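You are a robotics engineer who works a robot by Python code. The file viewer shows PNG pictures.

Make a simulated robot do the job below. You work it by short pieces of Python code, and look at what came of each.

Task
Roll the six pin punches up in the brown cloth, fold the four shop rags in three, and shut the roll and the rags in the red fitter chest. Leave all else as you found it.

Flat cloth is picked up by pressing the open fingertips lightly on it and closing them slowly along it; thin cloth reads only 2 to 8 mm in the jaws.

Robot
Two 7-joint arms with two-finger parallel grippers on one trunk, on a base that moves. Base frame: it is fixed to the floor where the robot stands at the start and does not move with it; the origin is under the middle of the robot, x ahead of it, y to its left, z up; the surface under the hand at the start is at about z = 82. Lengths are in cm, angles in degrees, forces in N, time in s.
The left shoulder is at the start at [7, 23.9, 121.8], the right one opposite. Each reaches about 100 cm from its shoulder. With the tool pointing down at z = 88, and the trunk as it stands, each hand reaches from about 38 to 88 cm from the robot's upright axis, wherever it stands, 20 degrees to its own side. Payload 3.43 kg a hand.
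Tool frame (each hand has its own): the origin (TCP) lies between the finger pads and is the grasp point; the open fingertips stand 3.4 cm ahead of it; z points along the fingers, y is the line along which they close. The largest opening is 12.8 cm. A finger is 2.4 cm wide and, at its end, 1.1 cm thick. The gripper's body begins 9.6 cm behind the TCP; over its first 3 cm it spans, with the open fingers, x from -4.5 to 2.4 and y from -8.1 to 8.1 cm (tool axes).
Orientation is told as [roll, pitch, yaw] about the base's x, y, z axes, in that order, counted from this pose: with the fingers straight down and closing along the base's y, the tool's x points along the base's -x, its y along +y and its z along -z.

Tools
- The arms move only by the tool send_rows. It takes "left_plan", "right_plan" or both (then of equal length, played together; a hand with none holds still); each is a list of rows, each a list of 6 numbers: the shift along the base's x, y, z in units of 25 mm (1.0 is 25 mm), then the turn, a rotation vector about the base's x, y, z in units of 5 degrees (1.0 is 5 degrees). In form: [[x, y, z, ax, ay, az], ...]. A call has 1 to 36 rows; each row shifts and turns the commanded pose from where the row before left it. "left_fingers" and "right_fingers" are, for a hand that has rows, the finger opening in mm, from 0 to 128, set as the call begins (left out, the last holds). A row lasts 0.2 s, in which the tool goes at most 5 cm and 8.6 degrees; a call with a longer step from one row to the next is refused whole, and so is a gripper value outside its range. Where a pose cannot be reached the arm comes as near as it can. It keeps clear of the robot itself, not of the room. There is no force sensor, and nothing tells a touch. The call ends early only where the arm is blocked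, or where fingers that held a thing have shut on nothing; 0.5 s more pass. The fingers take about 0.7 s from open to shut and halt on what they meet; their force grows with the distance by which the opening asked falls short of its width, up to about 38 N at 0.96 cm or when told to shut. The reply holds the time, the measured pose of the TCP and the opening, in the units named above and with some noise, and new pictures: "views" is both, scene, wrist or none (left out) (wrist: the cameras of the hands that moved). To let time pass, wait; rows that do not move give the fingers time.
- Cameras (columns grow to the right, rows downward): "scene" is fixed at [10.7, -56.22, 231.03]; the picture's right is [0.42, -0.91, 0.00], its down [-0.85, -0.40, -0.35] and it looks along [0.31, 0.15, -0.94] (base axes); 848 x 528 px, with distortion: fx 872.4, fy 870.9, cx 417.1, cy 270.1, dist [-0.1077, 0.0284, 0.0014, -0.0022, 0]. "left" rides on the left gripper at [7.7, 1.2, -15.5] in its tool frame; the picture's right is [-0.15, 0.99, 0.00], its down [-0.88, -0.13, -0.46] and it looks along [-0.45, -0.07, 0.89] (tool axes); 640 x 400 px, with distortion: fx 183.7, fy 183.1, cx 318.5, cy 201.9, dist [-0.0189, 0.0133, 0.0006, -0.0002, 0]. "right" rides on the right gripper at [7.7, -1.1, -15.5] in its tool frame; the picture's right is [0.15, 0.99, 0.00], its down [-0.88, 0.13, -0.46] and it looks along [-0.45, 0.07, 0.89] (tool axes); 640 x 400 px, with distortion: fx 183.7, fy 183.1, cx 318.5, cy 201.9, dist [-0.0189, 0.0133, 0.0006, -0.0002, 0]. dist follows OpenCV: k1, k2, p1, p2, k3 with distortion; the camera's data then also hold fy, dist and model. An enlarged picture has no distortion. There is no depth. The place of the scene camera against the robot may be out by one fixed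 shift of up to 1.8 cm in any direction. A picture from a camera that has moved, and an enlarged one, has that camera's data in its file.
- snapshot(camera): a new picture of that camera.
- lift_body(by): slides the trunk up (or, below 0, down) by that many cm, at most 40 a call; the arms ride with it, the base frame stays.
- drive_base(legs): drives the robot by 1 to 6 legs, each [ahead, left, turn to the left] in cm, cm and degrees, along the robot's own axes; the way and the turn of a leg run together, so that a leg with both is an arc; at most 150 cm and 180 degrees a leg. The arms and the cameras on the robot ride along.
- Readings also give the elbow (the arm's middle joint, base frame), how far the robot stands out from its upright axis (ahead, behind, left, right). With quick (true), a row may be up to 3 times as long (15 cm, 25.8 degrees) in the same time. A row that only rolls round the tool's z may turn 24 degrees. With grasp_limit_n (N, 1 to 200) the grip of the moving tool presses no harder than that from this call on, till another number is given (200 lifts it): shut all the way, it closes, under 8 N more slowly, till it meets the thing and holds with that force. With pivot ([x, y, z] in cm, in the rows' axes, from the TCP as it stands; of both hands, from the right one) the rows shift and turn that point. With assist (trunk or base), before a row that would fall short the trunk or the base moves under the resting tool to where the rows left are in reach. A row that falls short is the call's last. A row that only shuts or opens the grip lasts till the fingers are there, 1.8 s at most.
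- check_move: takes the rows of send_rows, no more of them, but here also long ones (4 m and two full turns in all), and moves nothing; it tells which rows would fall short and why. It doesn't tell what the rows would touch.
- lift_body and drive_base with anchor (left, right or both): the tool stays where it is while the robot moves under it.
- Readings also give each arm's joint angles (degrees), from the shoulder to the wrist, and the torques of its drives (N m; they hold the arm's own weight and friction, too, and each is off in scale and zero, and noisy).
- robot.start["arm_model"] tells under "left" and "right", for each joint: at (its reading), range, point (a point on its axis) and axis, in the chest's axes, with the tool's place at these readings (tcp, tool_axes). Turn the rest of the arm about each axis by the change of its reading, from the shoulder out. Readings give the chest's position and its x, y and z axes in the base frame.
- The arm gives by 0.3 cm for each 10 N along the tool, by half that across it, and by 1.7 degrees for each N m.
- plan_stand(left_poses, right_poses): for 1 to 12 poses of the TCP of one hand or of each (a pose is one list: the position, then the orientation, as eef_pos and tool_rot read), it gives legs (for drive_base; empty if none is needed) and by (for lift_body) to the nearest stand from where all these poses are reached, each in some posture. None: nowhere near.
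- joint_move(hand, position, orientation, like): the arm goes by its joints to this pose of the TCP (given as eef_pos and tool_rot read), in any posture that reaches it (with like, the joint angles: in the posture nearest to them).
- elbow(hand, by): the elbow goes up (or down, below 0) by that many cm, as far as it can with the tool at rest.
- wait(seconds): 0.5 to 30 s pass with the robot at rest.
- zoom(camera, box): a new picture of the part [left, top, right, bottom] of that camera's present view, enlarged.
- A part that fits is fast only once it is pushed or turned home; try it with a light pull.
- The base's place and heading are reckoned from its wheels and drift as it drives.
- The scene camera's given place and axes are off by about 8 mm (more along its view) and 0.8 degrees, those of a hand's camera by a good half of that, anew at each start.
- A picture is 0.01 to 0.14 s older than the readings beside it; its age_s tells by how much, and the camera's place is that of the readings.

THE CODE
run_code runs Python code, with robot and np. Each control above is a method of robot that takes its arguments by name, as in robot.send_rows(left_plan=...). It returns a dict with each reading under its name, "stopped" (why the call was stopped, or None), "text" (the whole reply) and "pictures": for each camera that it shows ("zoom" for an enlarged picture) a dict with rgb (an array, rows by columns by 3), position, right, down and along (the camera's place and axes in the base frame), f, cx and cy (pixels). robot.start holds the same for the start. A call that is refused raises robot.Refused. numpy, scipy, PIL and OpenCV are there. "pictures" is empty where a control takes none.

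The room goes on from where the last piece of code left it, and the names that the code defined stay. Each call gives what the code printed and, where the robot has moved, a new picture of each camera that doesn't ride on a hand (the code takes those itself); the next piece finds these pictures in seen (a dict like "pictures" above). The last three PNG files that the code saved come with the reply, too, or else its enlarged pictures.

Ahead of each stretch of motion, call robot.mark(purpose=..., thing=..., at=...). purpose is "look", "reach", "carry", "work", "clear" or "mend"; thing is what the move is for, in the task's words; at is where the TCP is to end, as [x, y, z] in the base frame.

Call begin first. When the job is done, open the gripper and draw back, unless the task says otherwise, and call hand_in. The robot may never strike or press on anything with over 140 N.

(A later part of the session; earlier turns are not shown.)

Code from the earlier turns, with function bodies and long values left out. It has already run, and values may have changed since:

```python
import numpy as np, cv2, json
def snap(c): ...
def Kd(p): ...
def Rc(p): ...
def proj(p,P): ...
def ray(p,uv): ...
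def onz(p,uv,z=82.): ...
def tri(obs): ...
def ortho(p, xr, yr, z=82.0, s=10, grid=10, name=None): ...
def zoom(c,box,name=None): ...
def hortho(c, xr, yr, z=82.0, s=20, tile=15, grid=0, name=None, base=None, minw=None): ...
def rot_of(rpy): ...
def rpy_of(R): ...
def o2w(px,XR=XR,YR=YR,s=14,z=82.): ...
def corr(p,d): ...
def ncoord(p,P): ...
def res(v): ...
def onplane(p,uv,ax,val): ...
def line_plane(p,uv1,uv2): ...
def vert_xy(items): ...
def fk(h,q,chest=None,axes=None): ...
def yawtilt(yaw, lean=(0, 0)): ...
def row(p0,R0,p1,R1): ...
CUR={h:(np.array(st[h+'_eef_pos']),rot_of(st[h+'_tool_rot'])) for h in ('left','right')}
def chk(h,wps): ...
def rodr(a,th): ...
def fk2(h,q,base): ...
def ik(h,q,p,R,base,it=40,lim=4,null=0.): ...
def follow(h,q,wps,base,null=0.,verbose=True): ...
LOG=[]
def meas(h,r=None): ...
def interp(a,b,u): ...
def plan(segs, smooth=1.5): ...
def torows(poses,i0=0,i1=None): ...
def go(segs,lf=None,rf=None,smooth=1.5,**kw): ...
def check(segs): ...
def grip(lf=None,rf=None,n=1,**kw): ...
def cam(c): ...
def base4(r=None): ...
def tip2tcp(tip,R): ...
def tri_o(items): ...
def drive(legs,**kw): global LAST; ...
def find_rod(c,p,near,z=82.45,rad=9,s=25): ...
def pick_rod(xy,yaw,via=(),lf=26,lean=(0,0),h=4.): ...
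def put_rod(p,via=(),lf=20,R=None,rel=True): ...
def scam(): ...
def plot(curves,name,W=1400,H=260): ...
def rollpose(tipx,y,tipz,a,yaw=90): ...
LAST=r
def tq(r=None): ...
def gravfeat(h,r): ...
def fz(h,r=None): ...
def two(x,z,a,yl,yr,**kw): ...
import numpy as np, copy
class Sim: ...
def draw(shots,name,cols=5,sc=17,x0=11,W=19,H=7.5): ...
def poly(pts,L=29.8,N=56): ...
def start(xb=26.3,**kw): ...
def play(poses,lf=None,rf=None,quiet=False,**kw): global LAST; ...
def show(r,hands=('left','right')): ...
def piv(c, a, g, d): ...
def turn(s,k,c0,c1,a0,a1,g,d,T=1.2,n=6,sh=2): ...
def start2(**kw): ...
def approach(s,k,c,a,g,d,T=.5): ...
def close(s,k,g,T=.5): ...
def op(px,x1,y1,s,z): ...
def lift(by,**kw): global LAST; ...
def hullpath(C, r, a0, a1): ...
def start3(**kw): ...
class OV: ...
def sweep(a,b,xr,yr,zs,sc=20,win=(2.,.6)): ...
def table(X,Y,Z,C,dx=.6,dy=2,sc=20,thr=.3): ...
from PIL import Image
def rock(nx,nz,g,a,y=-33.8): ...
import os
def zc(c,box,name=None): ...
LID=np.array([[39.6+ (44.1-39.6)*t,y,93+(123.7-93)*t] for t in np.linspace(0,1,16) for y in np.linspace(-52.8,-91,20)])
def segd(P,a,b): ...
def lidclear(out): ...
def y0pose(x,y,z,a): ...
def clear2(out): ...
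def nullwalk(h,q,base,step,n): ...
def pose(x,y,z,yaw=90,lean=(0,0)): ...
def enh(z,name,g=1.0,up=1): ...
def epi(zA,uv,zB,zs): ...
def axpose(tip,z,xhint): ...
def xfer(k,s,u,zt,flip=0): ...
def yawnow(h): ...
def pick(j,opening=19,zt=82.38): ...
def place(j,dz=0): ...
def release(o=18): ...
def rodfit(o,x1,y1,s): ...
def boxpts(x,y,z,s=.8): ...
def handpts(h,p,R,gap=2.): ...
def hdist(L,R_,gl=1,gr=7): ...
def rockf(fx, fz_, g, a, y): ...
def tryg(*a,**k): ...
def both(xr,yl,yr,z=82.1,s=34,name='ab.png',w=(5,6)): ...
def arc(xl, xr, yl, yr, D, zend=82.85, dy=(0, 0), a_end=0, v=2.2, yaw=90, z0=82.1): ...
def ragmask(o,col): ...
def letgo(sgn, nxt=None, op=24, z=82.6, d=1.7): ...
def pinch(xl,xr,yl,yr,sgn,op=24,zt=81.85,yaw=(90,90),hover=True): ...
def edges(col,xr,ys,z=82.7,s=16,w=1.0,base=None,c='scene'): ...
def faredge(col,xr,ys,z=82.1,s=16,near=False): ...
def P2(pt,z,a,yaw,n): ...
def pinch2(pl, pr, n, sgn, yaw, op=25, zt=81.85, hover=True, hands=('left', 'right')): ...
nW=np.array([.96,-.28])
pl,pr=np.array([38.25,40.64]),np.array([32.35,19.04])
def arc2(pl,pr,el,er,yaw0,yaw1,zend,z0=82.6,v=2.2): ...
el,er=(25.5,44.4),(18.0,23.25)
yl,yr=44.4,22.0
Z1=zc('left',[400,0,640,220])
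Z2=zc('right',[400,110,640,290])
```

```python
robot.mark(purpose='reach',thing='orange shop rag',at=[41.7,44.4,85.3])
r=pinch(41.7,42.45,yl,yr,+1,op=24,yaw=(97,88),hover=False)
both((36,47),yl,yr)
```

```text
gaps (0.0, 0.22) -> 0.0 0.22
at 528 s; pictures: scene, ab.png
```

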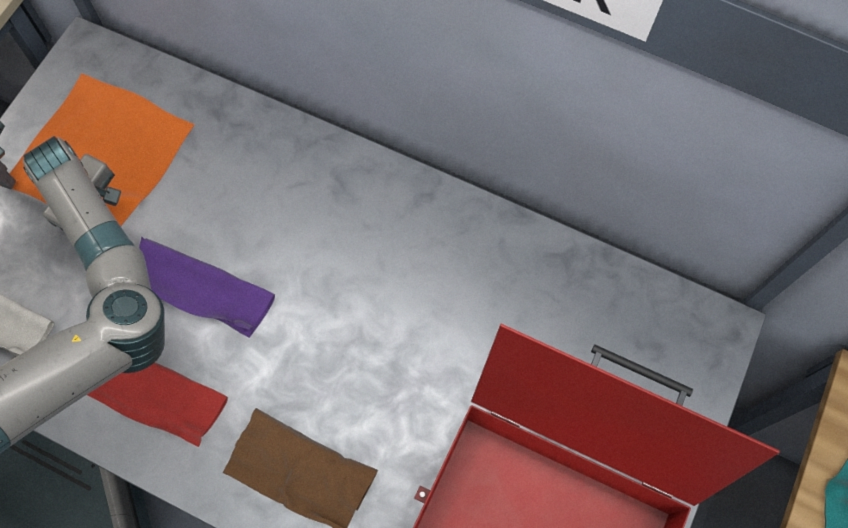

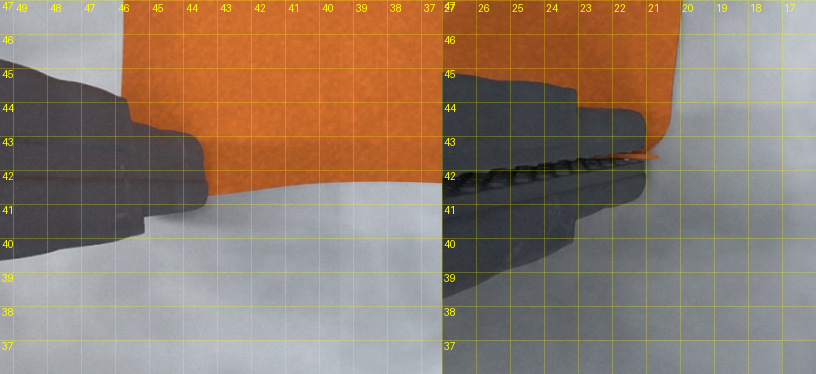

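```python
print(list(LOG[-1].keys()))
for r in LOG[-4:]:
    print(r['time'] if 'time' in r else '', r['left_eef_pos'], r['left_tool_rot'], r['left_finger_gap'], round(fz('left',r),1),'|', r['right_eef_pos'], r['right_finger_gap'], round(fz('right',r),1))
# earlier pinches
for i,r in enumerate(LOG):
    if i>len(LOG)-70 and 'left_eef_pos' in r and r['left_eef_pos'][2]<85.6: print(i,r['left_eef_pos'],r['left_tool_rot'], r['left_finger_gap'], round(fz('left',r),1),'|', r['right_eef_pos'], r['right_finger_gap'], round(fz('right',r),1))
```

```text
['stopped', 'text', 'time_s', 'left_eef_pos', 'left_tool_rot', 'left_finger_gap', 'left_joint angles', 'left_joint torques', 'left_elbow', 'right_eef_pos', 'right_tool_rot', 'right_finger_gap', 'right_joint angles', 'right_joint torques', 'right_elbow', "left joints allow a turn about the tool's z of", "right joints allow a turn about the tool's z of", 'trunk travel left (down, up)', 'robot x, y, heading', 'stands out', 'chest position', 'chest axes']
 [42.95, 44.4, 88.18] [-0.9, 0.0, 90.0] 2.47 0.8 | [43.26, 21.97, 88.18] 2.5 2.6
 [41.59, 44.34, 85.55] [-2.7, 0.3, 97.0] 2.45 7.4 | [42.34, 22.0, 85.5] 2.48 11.3
 [41.51, 44.33, 85.51] [-2.8, 0.2, 97.1] 0.0 6.2 | [42.34, 22.06, 85.53] 0.22 11.2
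 [41.69, 44.35, 85.96] [-1.2, 0.1, 97.1] 0.0 -1.1 | [42.43, 21.98, 85.96] 0.22 2.5
174 [37.55, -22.28, 85.55] [1.8, 0.2, 90.3] 2.74 0.4 | [37.6, -40.68, 85.46] 2.74 7.3
175 [37.55, -22.34, 85.57] [2.0, 0.0, 90.3] 0.22 0.0 | [37.57, -40.57, 85.51] 0.63 8.4
183 [7.75, 10.42, 85.55] [-2.2, 0.0, 89.7] 2.16 7.9 | [8.1, -11.65, 85.51] 2.18 10.6
184 [7.72, 10.38, 85.53] [-2.0, 0.0, 89.8] 0.0 5.9 | [8.13, -11.64, 85.53] 1.46 11.9
186 [7.56, 10.39, 85.48] [-2.3, 0.1, 95.1] 2.39 5.9 | [8.31, -11.59, 86.19] 0.2 7.1
187 [7.54, 10.38, 85.48] [-2.7, 0.0, 95.2] 1.66 9.8 | [8.3, -11.6, 86.18] 0.2 5.7
191 [33.45, 10.92, 85.46] [2.4, 0.1, 92.8] 2.39 4.3 | [34.21, -11.08, 85.49] 2.39 9.5
192 [33.51, 10.81, 85.51] [2.3, 0.2, 92.9] 0.2 7.0 | [34.36, -11.02, 85.53] 0.41 10.9
197 [41.7, 12.41, 85.47] [-2.7, 0.4, 94.7] 2.39 6.0 | [40.4, -9.73, 85.49] 2.41 10.1
198 [41.77, 12.33, 85.49] [-2.6, 0.5, 94.8] 0.54 7.1 | [40.35, -9.66, 85.5] 1.44 9.6
203 [52.57, 12.23, 85.45] [2.5, 0.1, 93.9] 2.45 3.6 | [53.07, -10.06, 85.45] 2.39 7.2
204 [52.63, 12.17, 85.49] [2.5, 0.0, 93.9] 0.22 4.4 | [53.14, -9.99, 85.45] 1.58 9.3
210 [9.86, 44.29, 85.48] [-2.5, 0.1, 92.8] 2.41 4.8 | [8.26, 22.15, 85.6] 2.38 15.5
211 [9.79, 44.23, 85.51] [-2.6, -0.1, 92.8] 0.23 7.4 | [8.1, 22.21, 85.57] 0.02 11.9
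221 [38.38, 40.51, 85.47] [2.7, -0.2, 76.1] 2.39 3.8 | [32.54, 18.94, 85.49] 2.38 10.1
222 [38.39, 40.43, 85.5] [2.5, -0.4, 75.9] 0.23 6.2 | [32.5, 18.97, 85.5] 1.55 9.6
227 [41.59, 44.34, 85.55] [-2.7, 0.3, 97.0] 2.45 7.4 | [42.34, 22.0, 85.5] 2.48 11.3
228 [41.51, 44.33, 85.51] [-2.8, 0.2, 97.1] 0.0 6.2 | [42.34, 22.06, 85.53] 0.22 11.2
at 528 s; pictures: none, as the robot has not moved
```

```python
robot.mark(purpose='mend',thing='orange shop rag',at=[41.6,44.2,85.3])
go([dict(left=rollpose(41.7,44.2,82.7,2.2,98),n=3),dict(left=rollpose(41.7,44.2,81.75,2.2,98),v=1.0)],lf=27,smooth=.6,quiet=True,grasp_limit_n=7)
print(LAST['left_eef_pos'],fz('left'))
r=grip(lf=0,grasp_limit_n=7,quiet=True); print(r['left_finger_gap'],fz('left'))
r=tryg([dict(left=rollpose(41.85,44.2,82.6,1.2,98),n=1)],smooth=.01,quiet=True)
print(r['left_finger_gap'],r['right_finger_gap'])
both((36,47),yl,yr);
```

```text
[41.53, 44.14, 85.46] 6.0009429439126265
0.47 8.882852426040156
0.25 0.22
at 532 s; pictures: scene, ab.png
```

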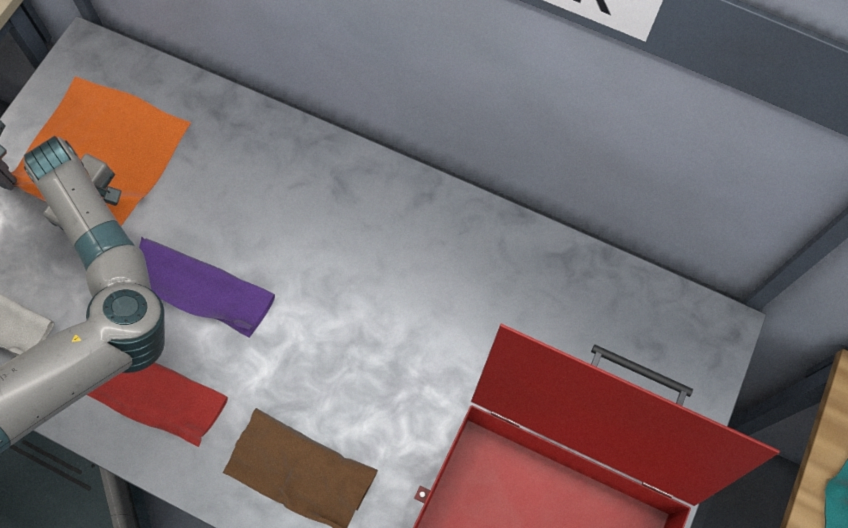

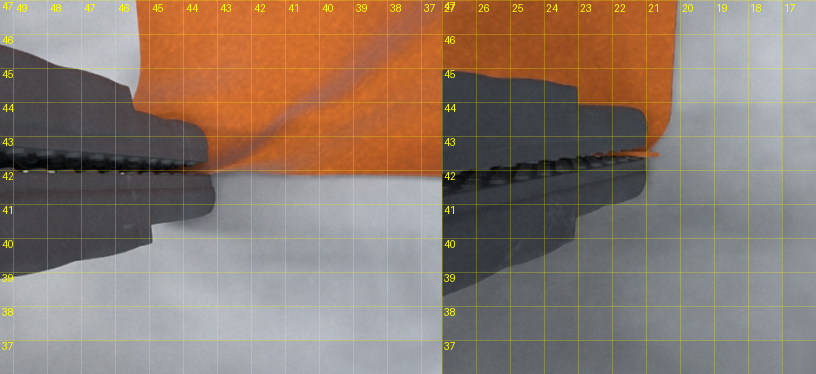

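```python
robot.mark(purpose='work',thing='orange shop rag',at=[27.2,44.2,86.2])
yl,yr=44.0,21.8
go([dict(left=rollpose(39.5,44.2,82.9,0,95),right=rollpose(40,21.9,82.9,0,89),v=2),dict(left=rollpose(27.2,yl,82.8,0,90),right=rollpose(27.3,yr,82.8,0,90),v=2.6)],smooth=1.2,grasp_limit_n=15)
o=hortho('scene',(20,60),(14,52),z=82.1,s=20,tile=24,grid=2,name='s.png',base=scam())
print(faredge('orange',(48,58),[44,38,33,28,22]))
```

```text
left [27.18 43.98 86.17] [ 0.4 -0.1 89.9] gap 0.23 dev [-0.02 -0.02 -0.03] 0.4 q [  86   27 -122  113 -108   61    1] Fz 0.5
right [27.31 21.81 86.12] [ 0.   0.1 90. ] gap 0.2 dev [ 0.01  0.01 -0.08] 0.1 q [ 63  31 -90 112  63 -86  -7] Fz 2.2
t 534.3 stopped None base [-21.63, 31.77, 0.2] chest z 131.41 {}
[np.float64(52.69), np.float64(53.56), np.float64(54.06), np.float64(53.62), np.float64(53.69)]
at 534 s; pictures: scene, s.png
```

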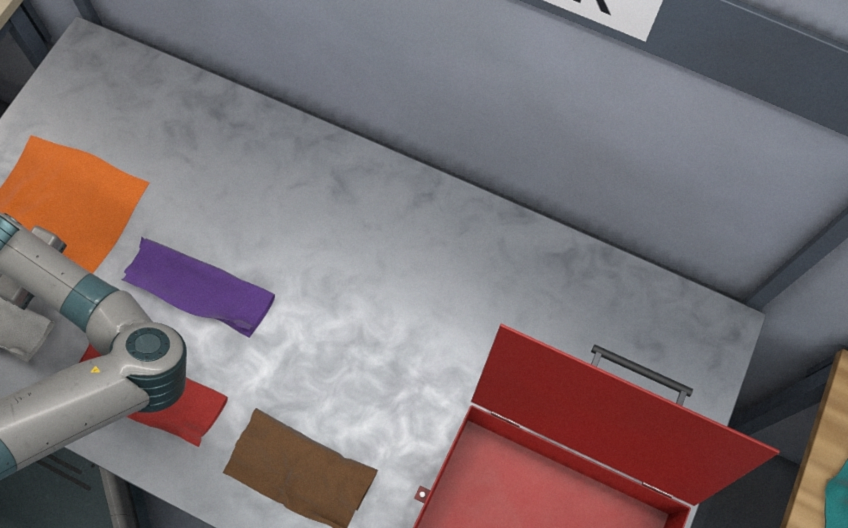

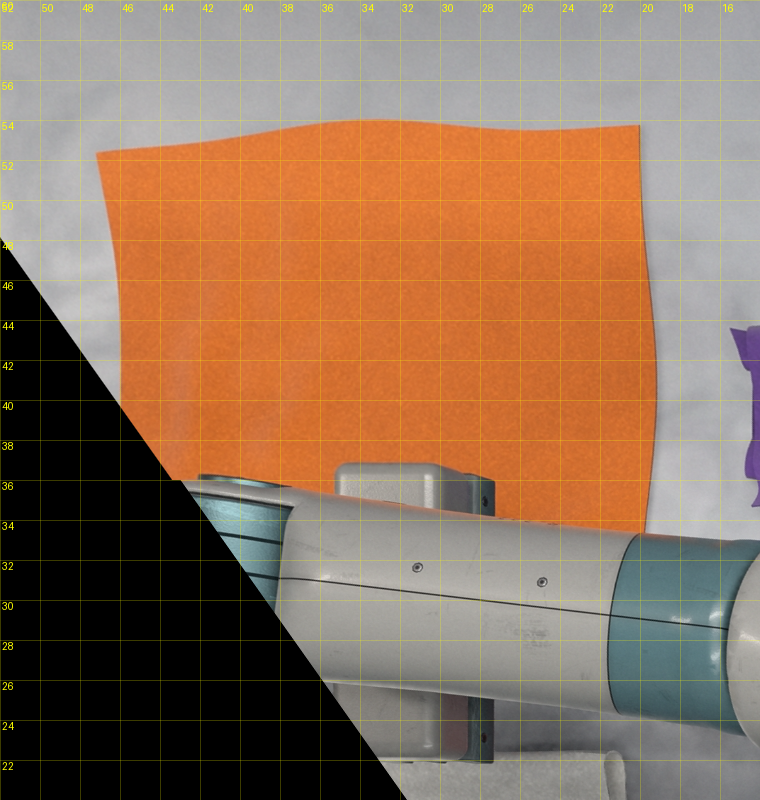

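```python
robot.mark(purpose='work',thing='orange shop rag',at=[40.6,44.2,86.3])
go(arc(27.2,27.3,yl,yr,(13.4,14.7),dy=(0.1,0),z0=82.5),grasp_limit_n=15,smooth=1.0)
robot.mark(purpose='reach',thing='orange shop rag',at=[51.3,44.3,88.2])
letgo(1,[dict(left=rollpose(51.3,44.3,84.8,0),right=rollpose(51.6,22.2,84.8,0),v=3)],op=24,d=1.9)
o=hortho('scene',(28,60),(14,52),z=82.1,s=20,tile=24,grid=2,name='s.png',base=scam())
both((46,57),44.3,22.2);
```

```text
left [40.55 44.01 86.25] [ 0.  -0.2 90. ] gap 0.23 dev [-0.05 -0.09  0.  ] 0.2 q [  86   22 -117   88  -94   61  -23] Fz 1.3
right [41.98 21.77 86.14] [-0.1 -0.1 90. ] gap 0.2 dev [-0.02 -0.03 -0.11] 0.1 q [ 67  24 -87  85  69 -82 -28] Fz 2.0
t 537.3 stopped None base [-21.63, 31.77, 0.2] chest z 131.43 {}
at 544 s; pictures: scene, s.png, ab.png
```

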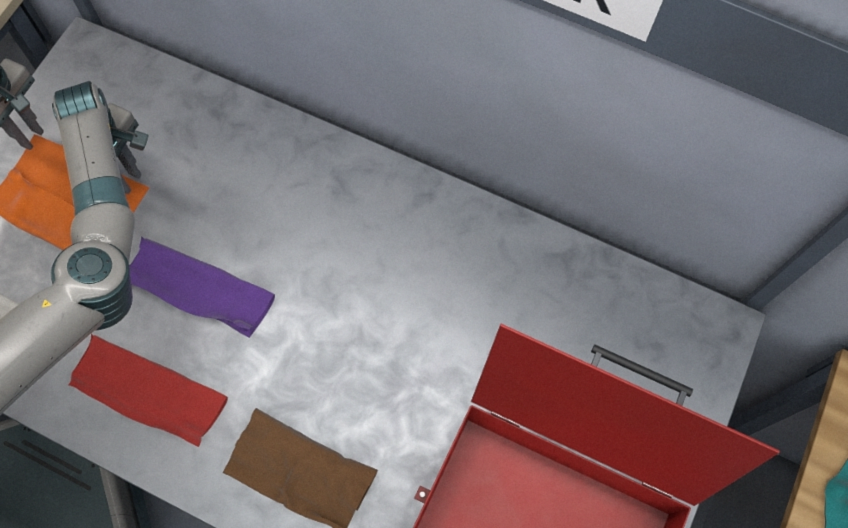

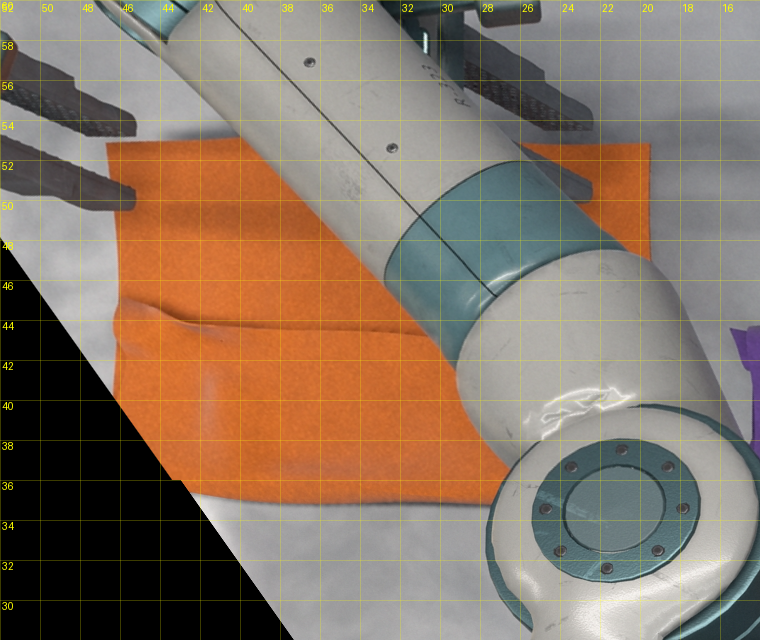

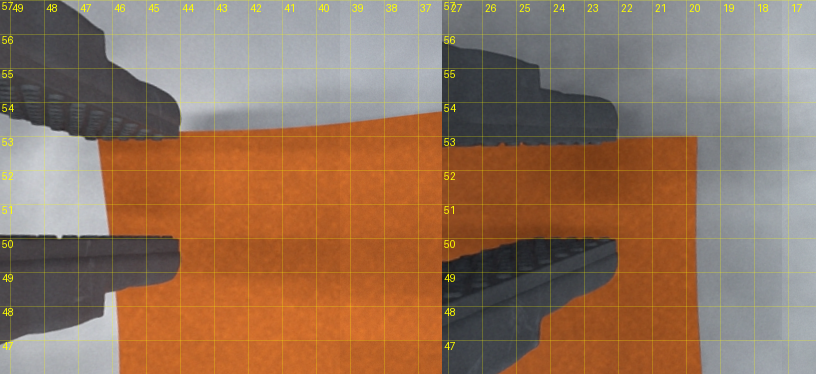

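```python
yl,yr=44.1,22.0
robot.mark(purpose='reach',thing='orange shop rag',at=[52.25,44.1,85.3])
r=pinch(52.2,52.1,yl,yr,-1,op=26,zt=81.78,yaw=(92,90),hover=False)
both((46,57),yl,yr);
print(edges('orange',(28,48),[41,38,35,32,29],z=82.9))
```

```text
gaps (0.22, 0.23) -> 0.22 0.23
[(np.float64(36.44), np.float64(48.0)), (np.float64(36.19), np.float64(48.0)), (np.float64(36.12), np.float64(48.0)), (np.float64(36.19), np.float64(45.62)), (np.float64(36.12), np.float64(41.31))]
at 549 s; pictures: scene, ab.png
```

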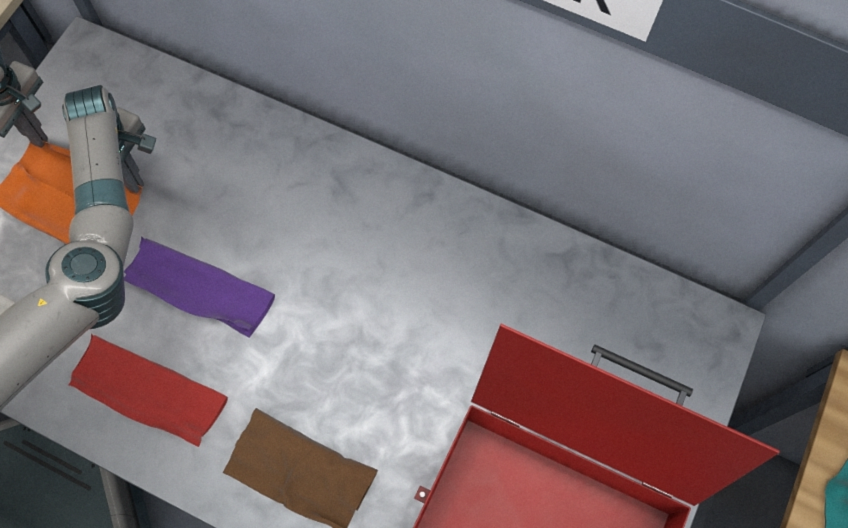

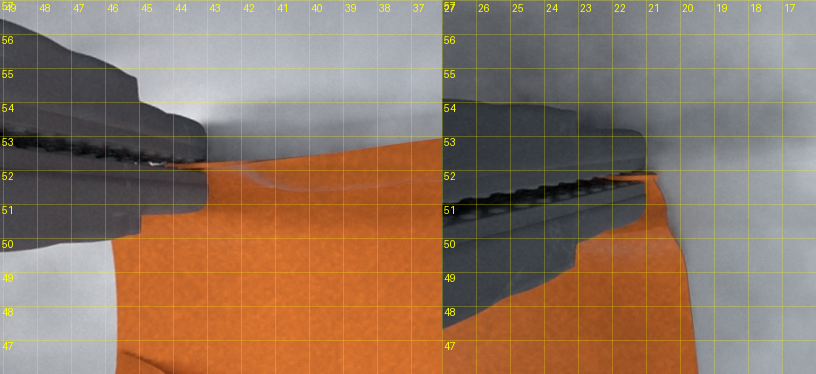

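```python
robot.mark(purpose='work',thing='orange shop rag',at=[40,44.1,86.9])
go(arc(52.05,51.95,yl,yr,(-12.0,-12.0),zend=83.5,z0=82.6),grasp_limit_n=15,smooth=1.0)
robot.mark(purpose='clear',thing='orange shop rag',at=[39,44,92])
letgo(-1,[dict(left=rollpose(38.5,44.0,88.5,0),right=rollpose(38.5,22.0,88.5,0),v=3)],z=83.25,d=1.9,op=26)
o=hortho('scene',(8,52),(14,52),z=82.5,s=20,tile=24,grid=2,name='s.png',base=scam())
o=hortho('left',(8,50),(16,54),z=82.6,s=20,tile=14,grid=2,name='l.png',base=cam('left'))
o=hortho('right',(8,50),(10,40),z=82.6,s=20,tile=14,grid=2,name='r.png',base=cam('right'))
```

```text
left [39.95 44.02 86.94] [ 0.1  0.  90.1] gap 0.22 dev [-0.1  -0.08  0.04] 0.1 q [  86   23 -117   90  -94   61  -22] Fz 0.5
right [39.86 21.99 86.95] [ 0.1 -0.2 90. ] gap 0.23 dev [-0.09 -0.01  0.05] 0.2 q [ 67  25 -87  90  69 -83 -24] Fz 2.3
t 551.8 stopped None base [-21.63, 31.77, 0.2] chest z 131.45 {}
at 555 s; pictures: scene, s.png, l.png, r.png
```

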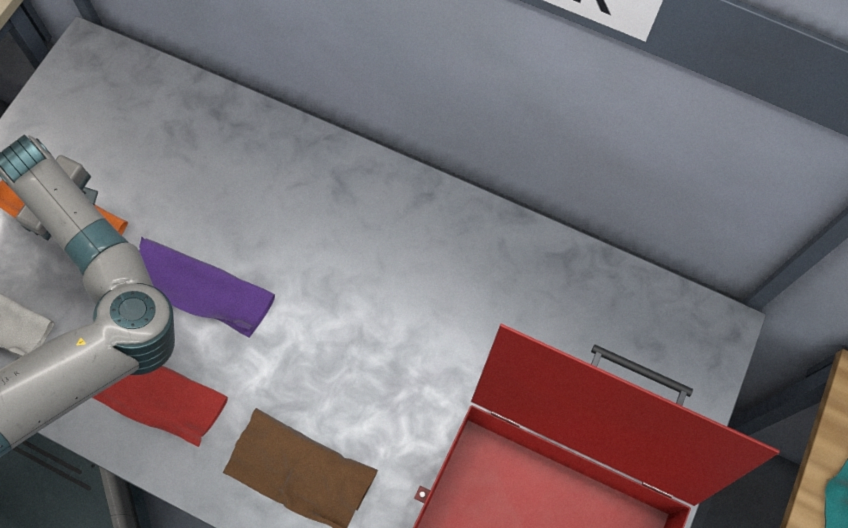

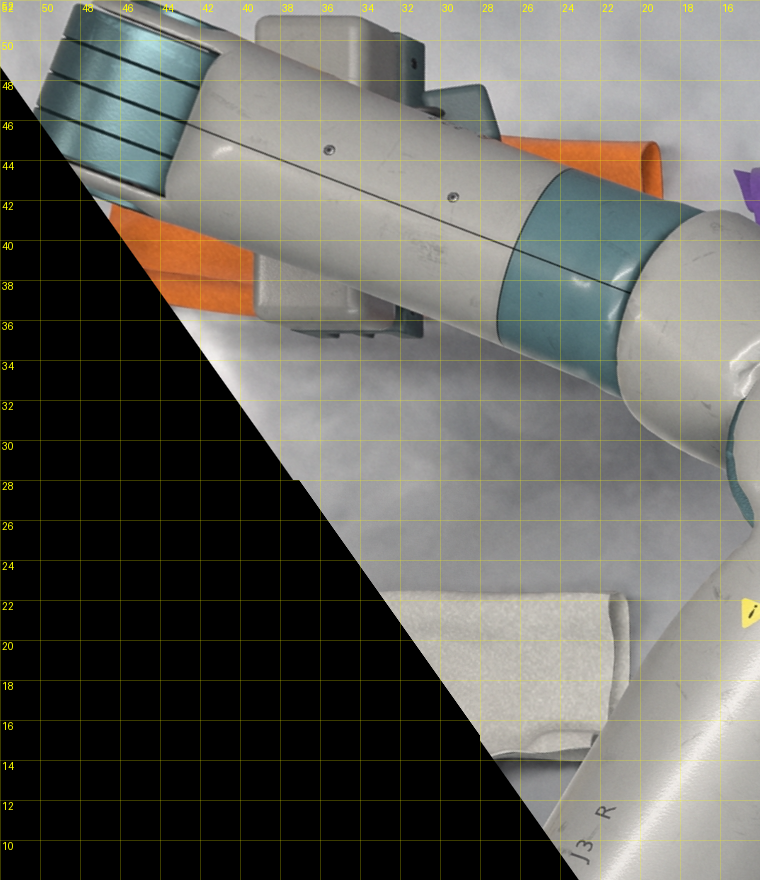

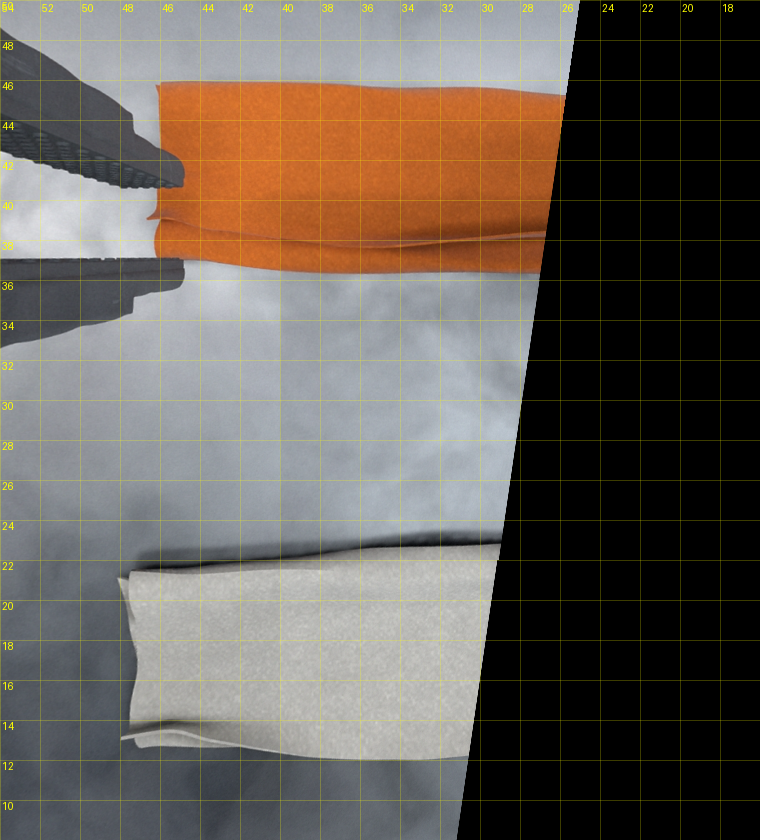

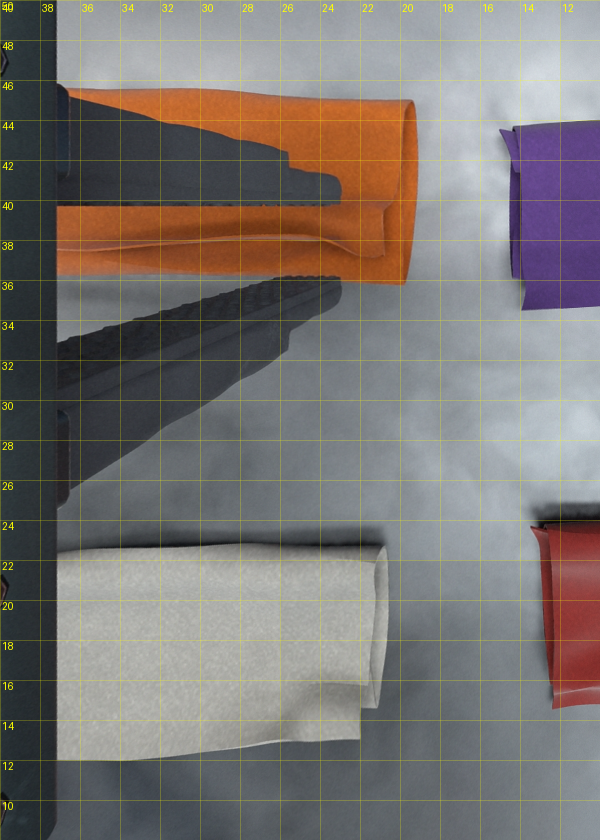

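```python
cl=cam('left');cr=cam('right')
Image.fromarray(np.vstack([cl['rgb'],cr['rgb']])).resize((960,1200),Image.LANCZOS).save('raw.png')
print(proj(cl,np.array([[38,33,83],[38,45,83]])),proj(cr,np.array([[38,33,83],[38,21,83]])))
```

```text
[[308.21  76.08]
 [322.75 177.45]] [[310.41 236.39]
 [322.02 166.8 ]]
at 555 s; pictures: raw.png
```

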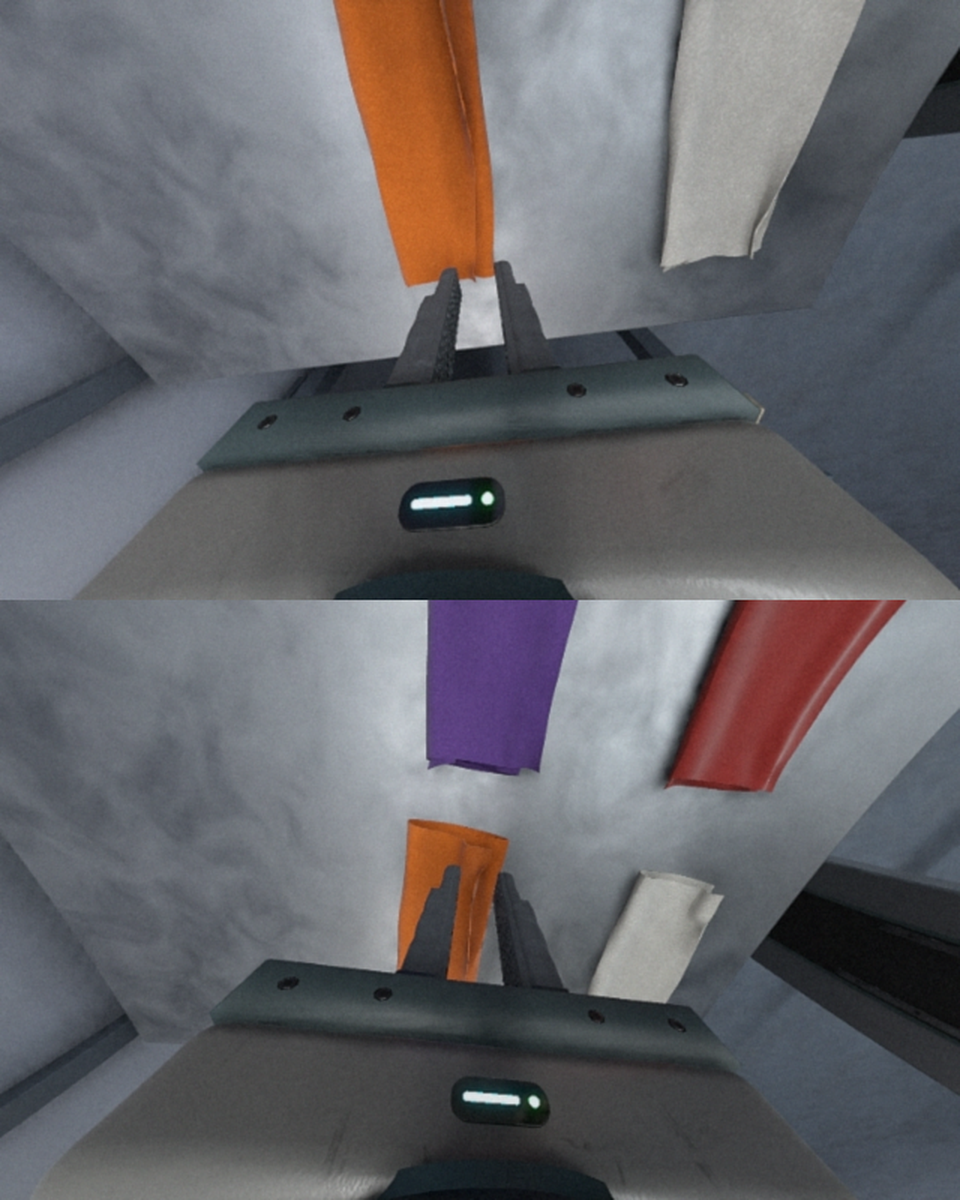

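```python
a=zc('right',[250,125,370,200]); b=zc('left',[240,0,400,100]); c=zc('left',[250,110,390,198])
Image.fromarray(np.vstack([enh(x['rgb']) if False else x['rgb'] for x in (a,b,c)])).save('z.png')
print(LAST['text'])
```

```text
time_s: 554.5
left_eef_pos: [38.44, 43.93, 91.95]
left_tool_rot: [0.1, 0.0, 90.1]
left_finger_gap: 2.63
left_joint angles: [90.8, 24.9, -116.7, 96.3, -92.5, 63.6, -18.5]
left_joint torques: [26.07, -0.41, 9.32, -0.65, 0.01, -0.16, 0.11]
left_elbow: [25.2, 71.4, 130.9]
right_eef_pos: [38.41, 21.96, 91.93]
right_tool_rot: [0.1, -0.2, 90.0]
right_finger_gap: 2.65
right_joint angles: [70.2, 27.1, -85.8, 96.1, 72.0, -86.7, -20.7]
right_joint torques: [25.46, 0.47, 7.93, 2.14, 0.0, -0.07, 0.03]
right_elbow: [23.2, -8.4, 118.6]
left joints allow a turn about the tool's z of: [150.0, -190.0]
right joints allow a turn about the tool's z of: [210.0, -150.0]
trunk travel left (down, up): [-79.5, 14.5]
robot x, y, heading: [-21.63, 31.77, 0.2]
stands out: [67.0, 30.0, 48.0, 48.0]
chest position: [-20.92, 31.7, 131.76]
chest axes: [[0.9999, 0.0088, -0.0047], [-0.0088, 1.0, 0.0], [0.0047, 0.0, 1.0]]
at 555 s; pictures: z.png
```

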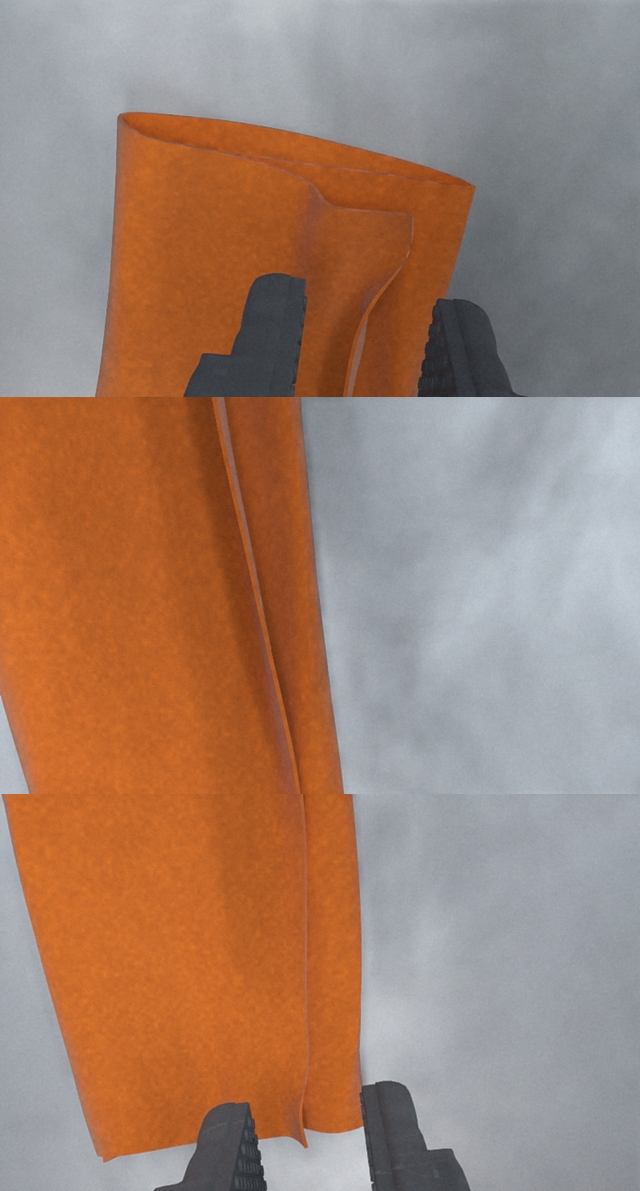

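```python
b0=base4(); Q={h:np.array(LAST[h+'_joint angles']) for h in ('left','right')}
print(b0)
Q1={}
for h,y in (('left',43.2),('right',22.6)):
    q,o=follow(h,Q[h],[pose(41.2,y,83,0),pose(41.2,33+(y-33)*.85,104,0)],b0); Q1[h]=q
for bx,by in ((-21.6,-58),(-21.6,-65),(-21.6,-71),(-27,-58),(-27,-65),(-27,-71)):
    print('== base',bx,by)
    b1=(bx+.7,by,b0[2],0)
    for h,y in (('left',-61.3),('right',-81.9)):
        T,Rt,_,_=fk2(h,Q1[h],b1)
        q,o=follow(h,Q1[h],[pose(31.5,y,104,0),pose(31.5,y,82.6,0)],b1,verbose=False)
        k=len(o)-6
        print(h,'start',np.round(T),'q',np.round(q),'elbow',np.round(o[-1][1][3]),'clear',clear2(o[k-1:]), 'err',np.round(np.linalg.norm(fk2(h,q,b1)[0]-pose(31.5,y,82.6,0)[0]),2))
print(LID.min(0),LID.max(0))
```

```text
(-20.92, 31.7, 131.76, 0.2)
[41.2 43.2 86.4] q [  86.   21. -119.   86.  -92.   60. -113.] err 0.0 0.0 elbow [ 26.  69. 127.] wrist [ 41.  43. 110.]
[ 41.2   41.67 107.4 ] q [ 103.   24. -111.   95.  -79.   74. -113.] err 0.0 0.0 elbow [ 25.  70. 140.] wrist [ 41.  42. 131.]
[41.2 22.6 86.4] q [ 60.  22. -77.  85.  63. -89.  61.] err 0.0 0.0 elbow [ 22.  -5. 112.] wrist [ 41.  23. 110.]
[ 41.2   24.16 107.4 ] q [  75.   21.  -69.   94.   77. -106.   68.] err 0.0 0.0 elbow [ 26.  -5. 123.] wrist [ 41.  24. 131.]
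== base -21.6 -58
left start [ 41. -48. 107.] q [  86.    6. -121.   94.  -97.   59.  -89.] elbow [ 28. -32. 127.] clear (np.float64(10.9), np.float64(25.9)) err 0.0
right start [ 41. -66. 107.] q [ 52.  44. -73. 109.  62. -88.  61.] elbow [  12. -110.  112.] clear (np.float64(10.9), np.float64(29.1)) err 0.0
== base -21.6 -65
left start [ 41. -55. 107.] q [  87.   15. -122.  101. -100.   59.  -90.] elbow [ 28. -33. 128.] clear (np.float64(10.9), np.float64(26.2)) err 0.0
right start [ 41. -73. 107.] q [ 53.  36. -75. 108.  60. -91.  67.] elbow [  15. -112.  111.] clear (np.float64(10.9), np.float64(27.7)) err 0.0
== base -21.6 -71
left start [ 41. -61. 107.] q [  87.   22. -123.  105. -103.   59.  -93.] elbow [ 26. -33. 128.] clear (np.float64(10.9), np.float64(27.0)) err 0.0
right start [ 41. -79. 107.] q [ 55.  29. -78. 105.  60. -92.  72.] elbow [  18. -113.  110.] clear (np.float64(10.9), np.float64(27.3)) err 0.0
== base -27 -58
left start [ 36. -48. 107.] q [  85.    5. -119.   84.  -92.   60. -100.] elbow [ 23. -33. 127.] clear (np.float64(10.9), np.float64(29.1)) err 0.0
right start [ 36. -66. 107.] q [ 55.  41. -73.  98.  63. -87.  54.] elbow [   9. -107.  113.] clear (np.float64(10.9), np.float64(32.1)) err 0.0
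== base -27 -65
left start [ 36. -55. 107.] q [  86.   14. -120.   90.  -95.   59. -101.] elbow [ 22. -34. 127.] clear (np.float64(10.9), np.float64(29.2)) err 0.0
right start [ 36. -73. 107.] q [ 56.  33. -75.  97.  62. -89.  61.] elbow [  12. -110.  112.] clear (np.float64(10.9), np.float64(29.4)) err 0.0
== base -27 -71
left start [ 36. -61. 107.] q [  86.   21. -121.   94.  -97.   59. -104.] elbow [ 21. -34. 128.] clear (np.float64(10.9), np.float64(29.8)) err 0.0
right start [ 36. -79. 107.] q [ 57.  26. -77.  95.  61. -90.  65.] elbow [  14. -111.  111.] clear (np.float64(10.9), np.float64(34.1)) err 0.0
[ 39.6 -91.   93. ] [ 44.1 -52.8 123.7]
at 555 s; pictures: none, as the robot has not moved
```

```python
def ty(x,yl,yr,z,**k): return dict(left=pose(x,yl,z,0),right=pose(x,yr,z,0),**k)
print(hdist(pose(40,40.8,83,0),pose(40,25,83,0),3,3))
robot.mark(purpose='work',thing='orange shop rag',at=[37.2,40.8,86.3])
go([dict(left=pose(41,42,86.5,15),right=pose(41,24,86.5,15),v=3),ty(41.0,40.8,25,83.3,v=2.2),ty(38.8,40.8,25,83.0,v=1.4),ty(37.4,40.8,25,82.7,v=1.0),ty(37.2,40.8,25,85.3,v=1.8)],lf=30,rf=30,smooth=.8,quiet=True)
robot.mark(purpose='reach',thing='orange shop rag',at=[41,43.2,89.4])
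go([ty(41,43.2,22.8,86,v=3)],smooth=.8)
def pair(xr,yrl,yrr,z=82.6,s=26,name='ab.png'):
    cl=cam('left');cr=cam('right')
    hortho('left',xr,yrl,z=z,s=s,tile=12,grid=1,name='_a.png',base=cl); hortho('right',xr,yrr,z=z,s=s,tile=12,grid=1,name='_b.png',base=cr)
    Image.fromarray(np.hstack([np.array(Image.open('_a.png')),np.array(Image.open('_b.png'))])).save(name); os.remove('_a.png'); os.remove('_b.png')
pair((32,50),(31,50),(16,35))
```

```text
2.0
left [40.98 43.07 89.33] [-0.3  0.   0. ] gap 3.02 dev [-0.02 -0.13 -0.07] 0.3 q [  88   22 -117   89  -91   62 -113] Fz -0.7
right [40.99 22.85 89.39] [ 0.2 -0.1  0.2] gap 3.04 dev [-0.01  0.05 -0.01] 0.3 q [ 63  23 -76  89  65 -91  62] Fz 1.6
t 560.3 stopped None base [-21.63, 31.77, 0.2] chest z 131.5 {}
at 560 s; pictures: scene, ab.png
```

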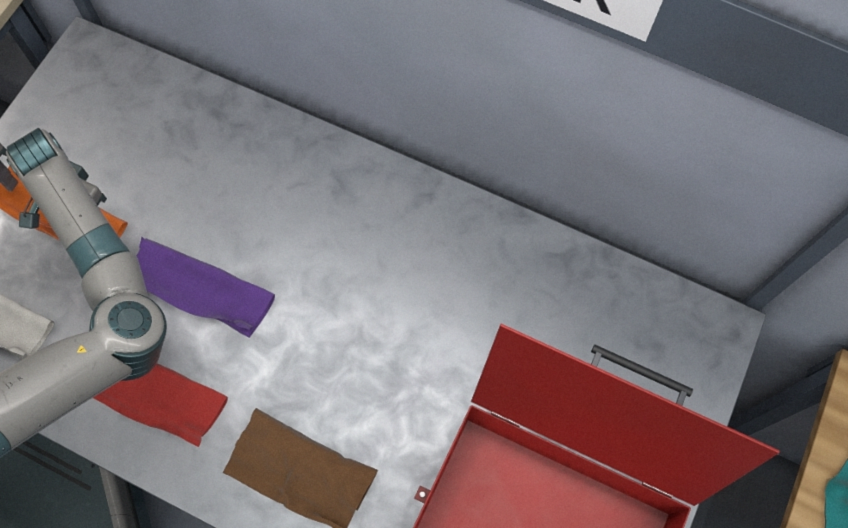

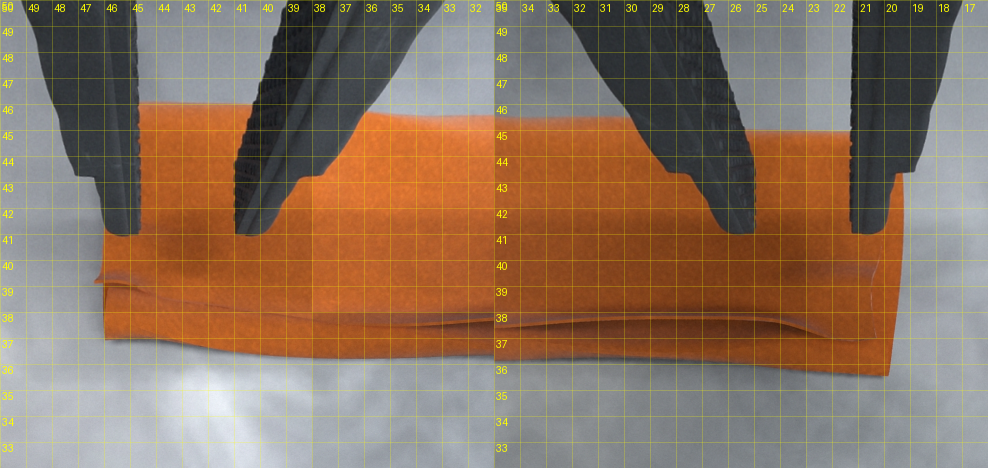

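```python
a=zc('right',[200,110,400,235]); b=zc('left',[230,110,430,235]); s=scam(); print(proj(s,np.array([[38,22,83],[38,44,83]]))); c=zc('scene',[0,160,150,254])
Image.fromarray(np.vstack([a['rgb'],b['rgb'],cv2.resize(c['rgb'],(640,400))])).save('z.png')
```

```text
[[ 94.6  245.86]
 [ -0.47 199.35]]
at 560 s; pictures: z.png
```

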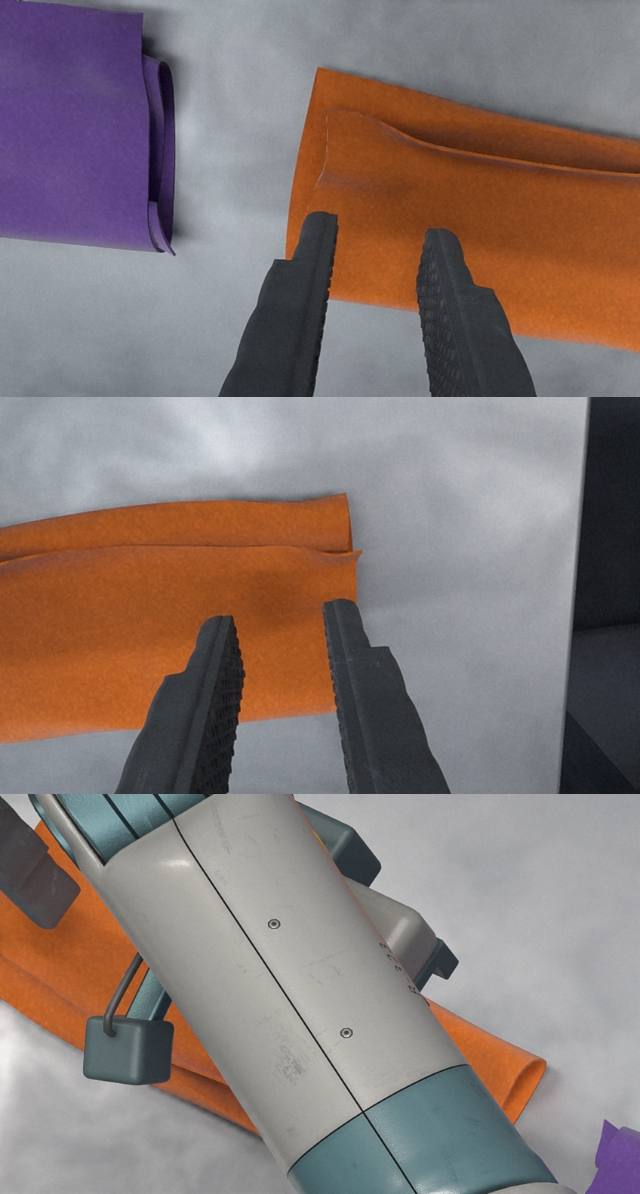

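```python
def ty2(pl,pr,z,**k): return dict(left=pose(pl[0],pl[1],z,0),right=pose(pr[0],pr[1],z,0),**k)
def endpinch(pl,pr,z=82.27,op=30,sl=1.3,pre=[]):
    pl=np.array(pl,float);pr=np.array(pr,float); u=(pl-pr)/np.linalg.norm(pl-pr)
    go(pre+[ty2(pl,pr,z+1.3,v=2.5),ty2(pl,pr,z,v=1.2),ty2(pl,pr,z,n=1),ty2(pl-u*sl,pr+u*sl,z,v=.8)],lf=op,rf=op,smooth=.6,quiet=True)
    print('Fz',round(fz('left'),1),round(fz('right'),1))
    r=go([ty2(pl-u*(sl+.3),pr+u*(sl+.3),z,n=3)],lf=0,rf=0,smooth=.01,quiet=True,grasp_limit_n=7); g0=(r['left_finger_gap'],r['right_finger_gap'])
    r=tryg([ty2(pl-u*(sl+.5),pr+u*(sl+.5),z+.8,n=2)],smooth=.01,quiet=True)
    print('gaps',g0,'->',r['left_finger_gap'],r['right_finger_gap']); return pl-u*(sl+.5),pr+u*(sl+.5)
robot.mark(purpose='reach',thing='orange shop rag',at=[41.7,42,85.7])
PL,PR=endpinch((41.7,43.2),(40.7,23.4))
def ends(name='z.png'):
    a=zc('right',[200,110,420,247]); b=zc('left',[210,110,430,247])
    Image.fromarray(np.vstack([a['rgb'],b['rgb']])).save(name)
ends()
```

```text
Fz 2.1 5.4
gaps (0.25, 0.2) -> 0.25 0.2
at 567 s; pictures: scene, z.png
```

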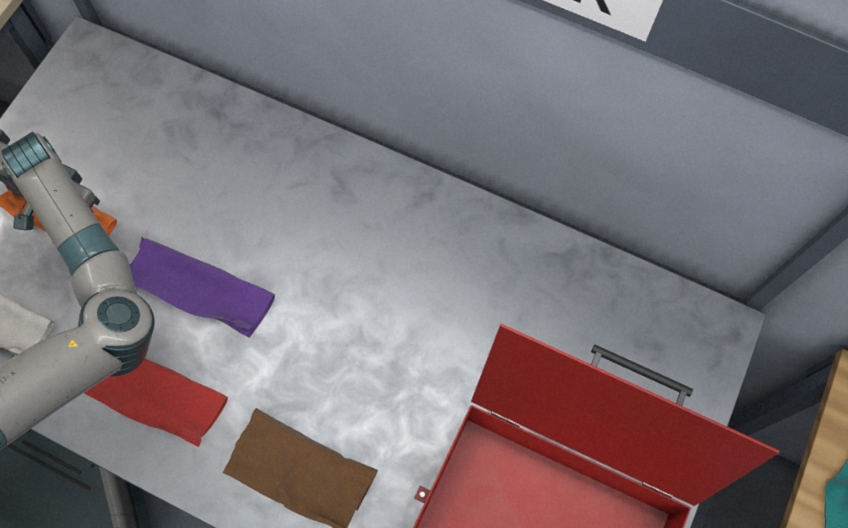

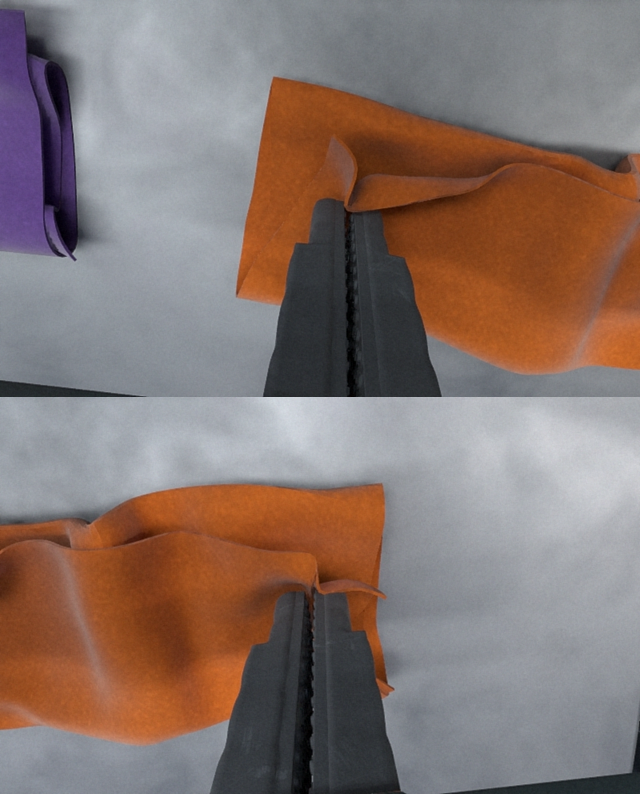

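```python
robot.mark(purpose='mend',thing='orange shop rag',at=[41.7,44.3,88.5])
pl=np.array((41.7,43.2));pr=np.array((40.7,23.4)); u=(pl-pr)/np.linalg.norm(pl-pr)
go([ty2(pl-u*1.3,pr+u*1.3,82.6,v=.6)],smooth=.3,quiet=True)
go([ty2(pl-u*.9,pr+u*.9,82.25,n=1),ty2(pl+u*.9,pr-u*1.2,82.22,v=.6),ty2(pl+u*1.1,pr-u*1.8,85,v=1.5)],lf=32,rf=32,smooth=.5,grasp_limit_n=15)
pair((32,50),(31,50),(16,35)); ends()
```

```text
left [41.76 44.19 88.35] [ 0.1  0.1 -0.2] gap 3.15 dev [ 0.   -0.11 -0.05] 0.2 q [  87   22 -117   87  -91   62 -115] Fz -1.4
right [40.51 21.64 88.37] [ 0.2 -0.2  0.2] gap 3.2 dev [-0.1   0.04 -0.03] 0.3 q [ 61  24 -75  90  63 -91  62] Fz 0.9
t 569.9 stopped None base [-21.63, 31.77, 0.2] chest z 131.77 {}
at 570 s; pictures: scene, ab.png, z.png
```

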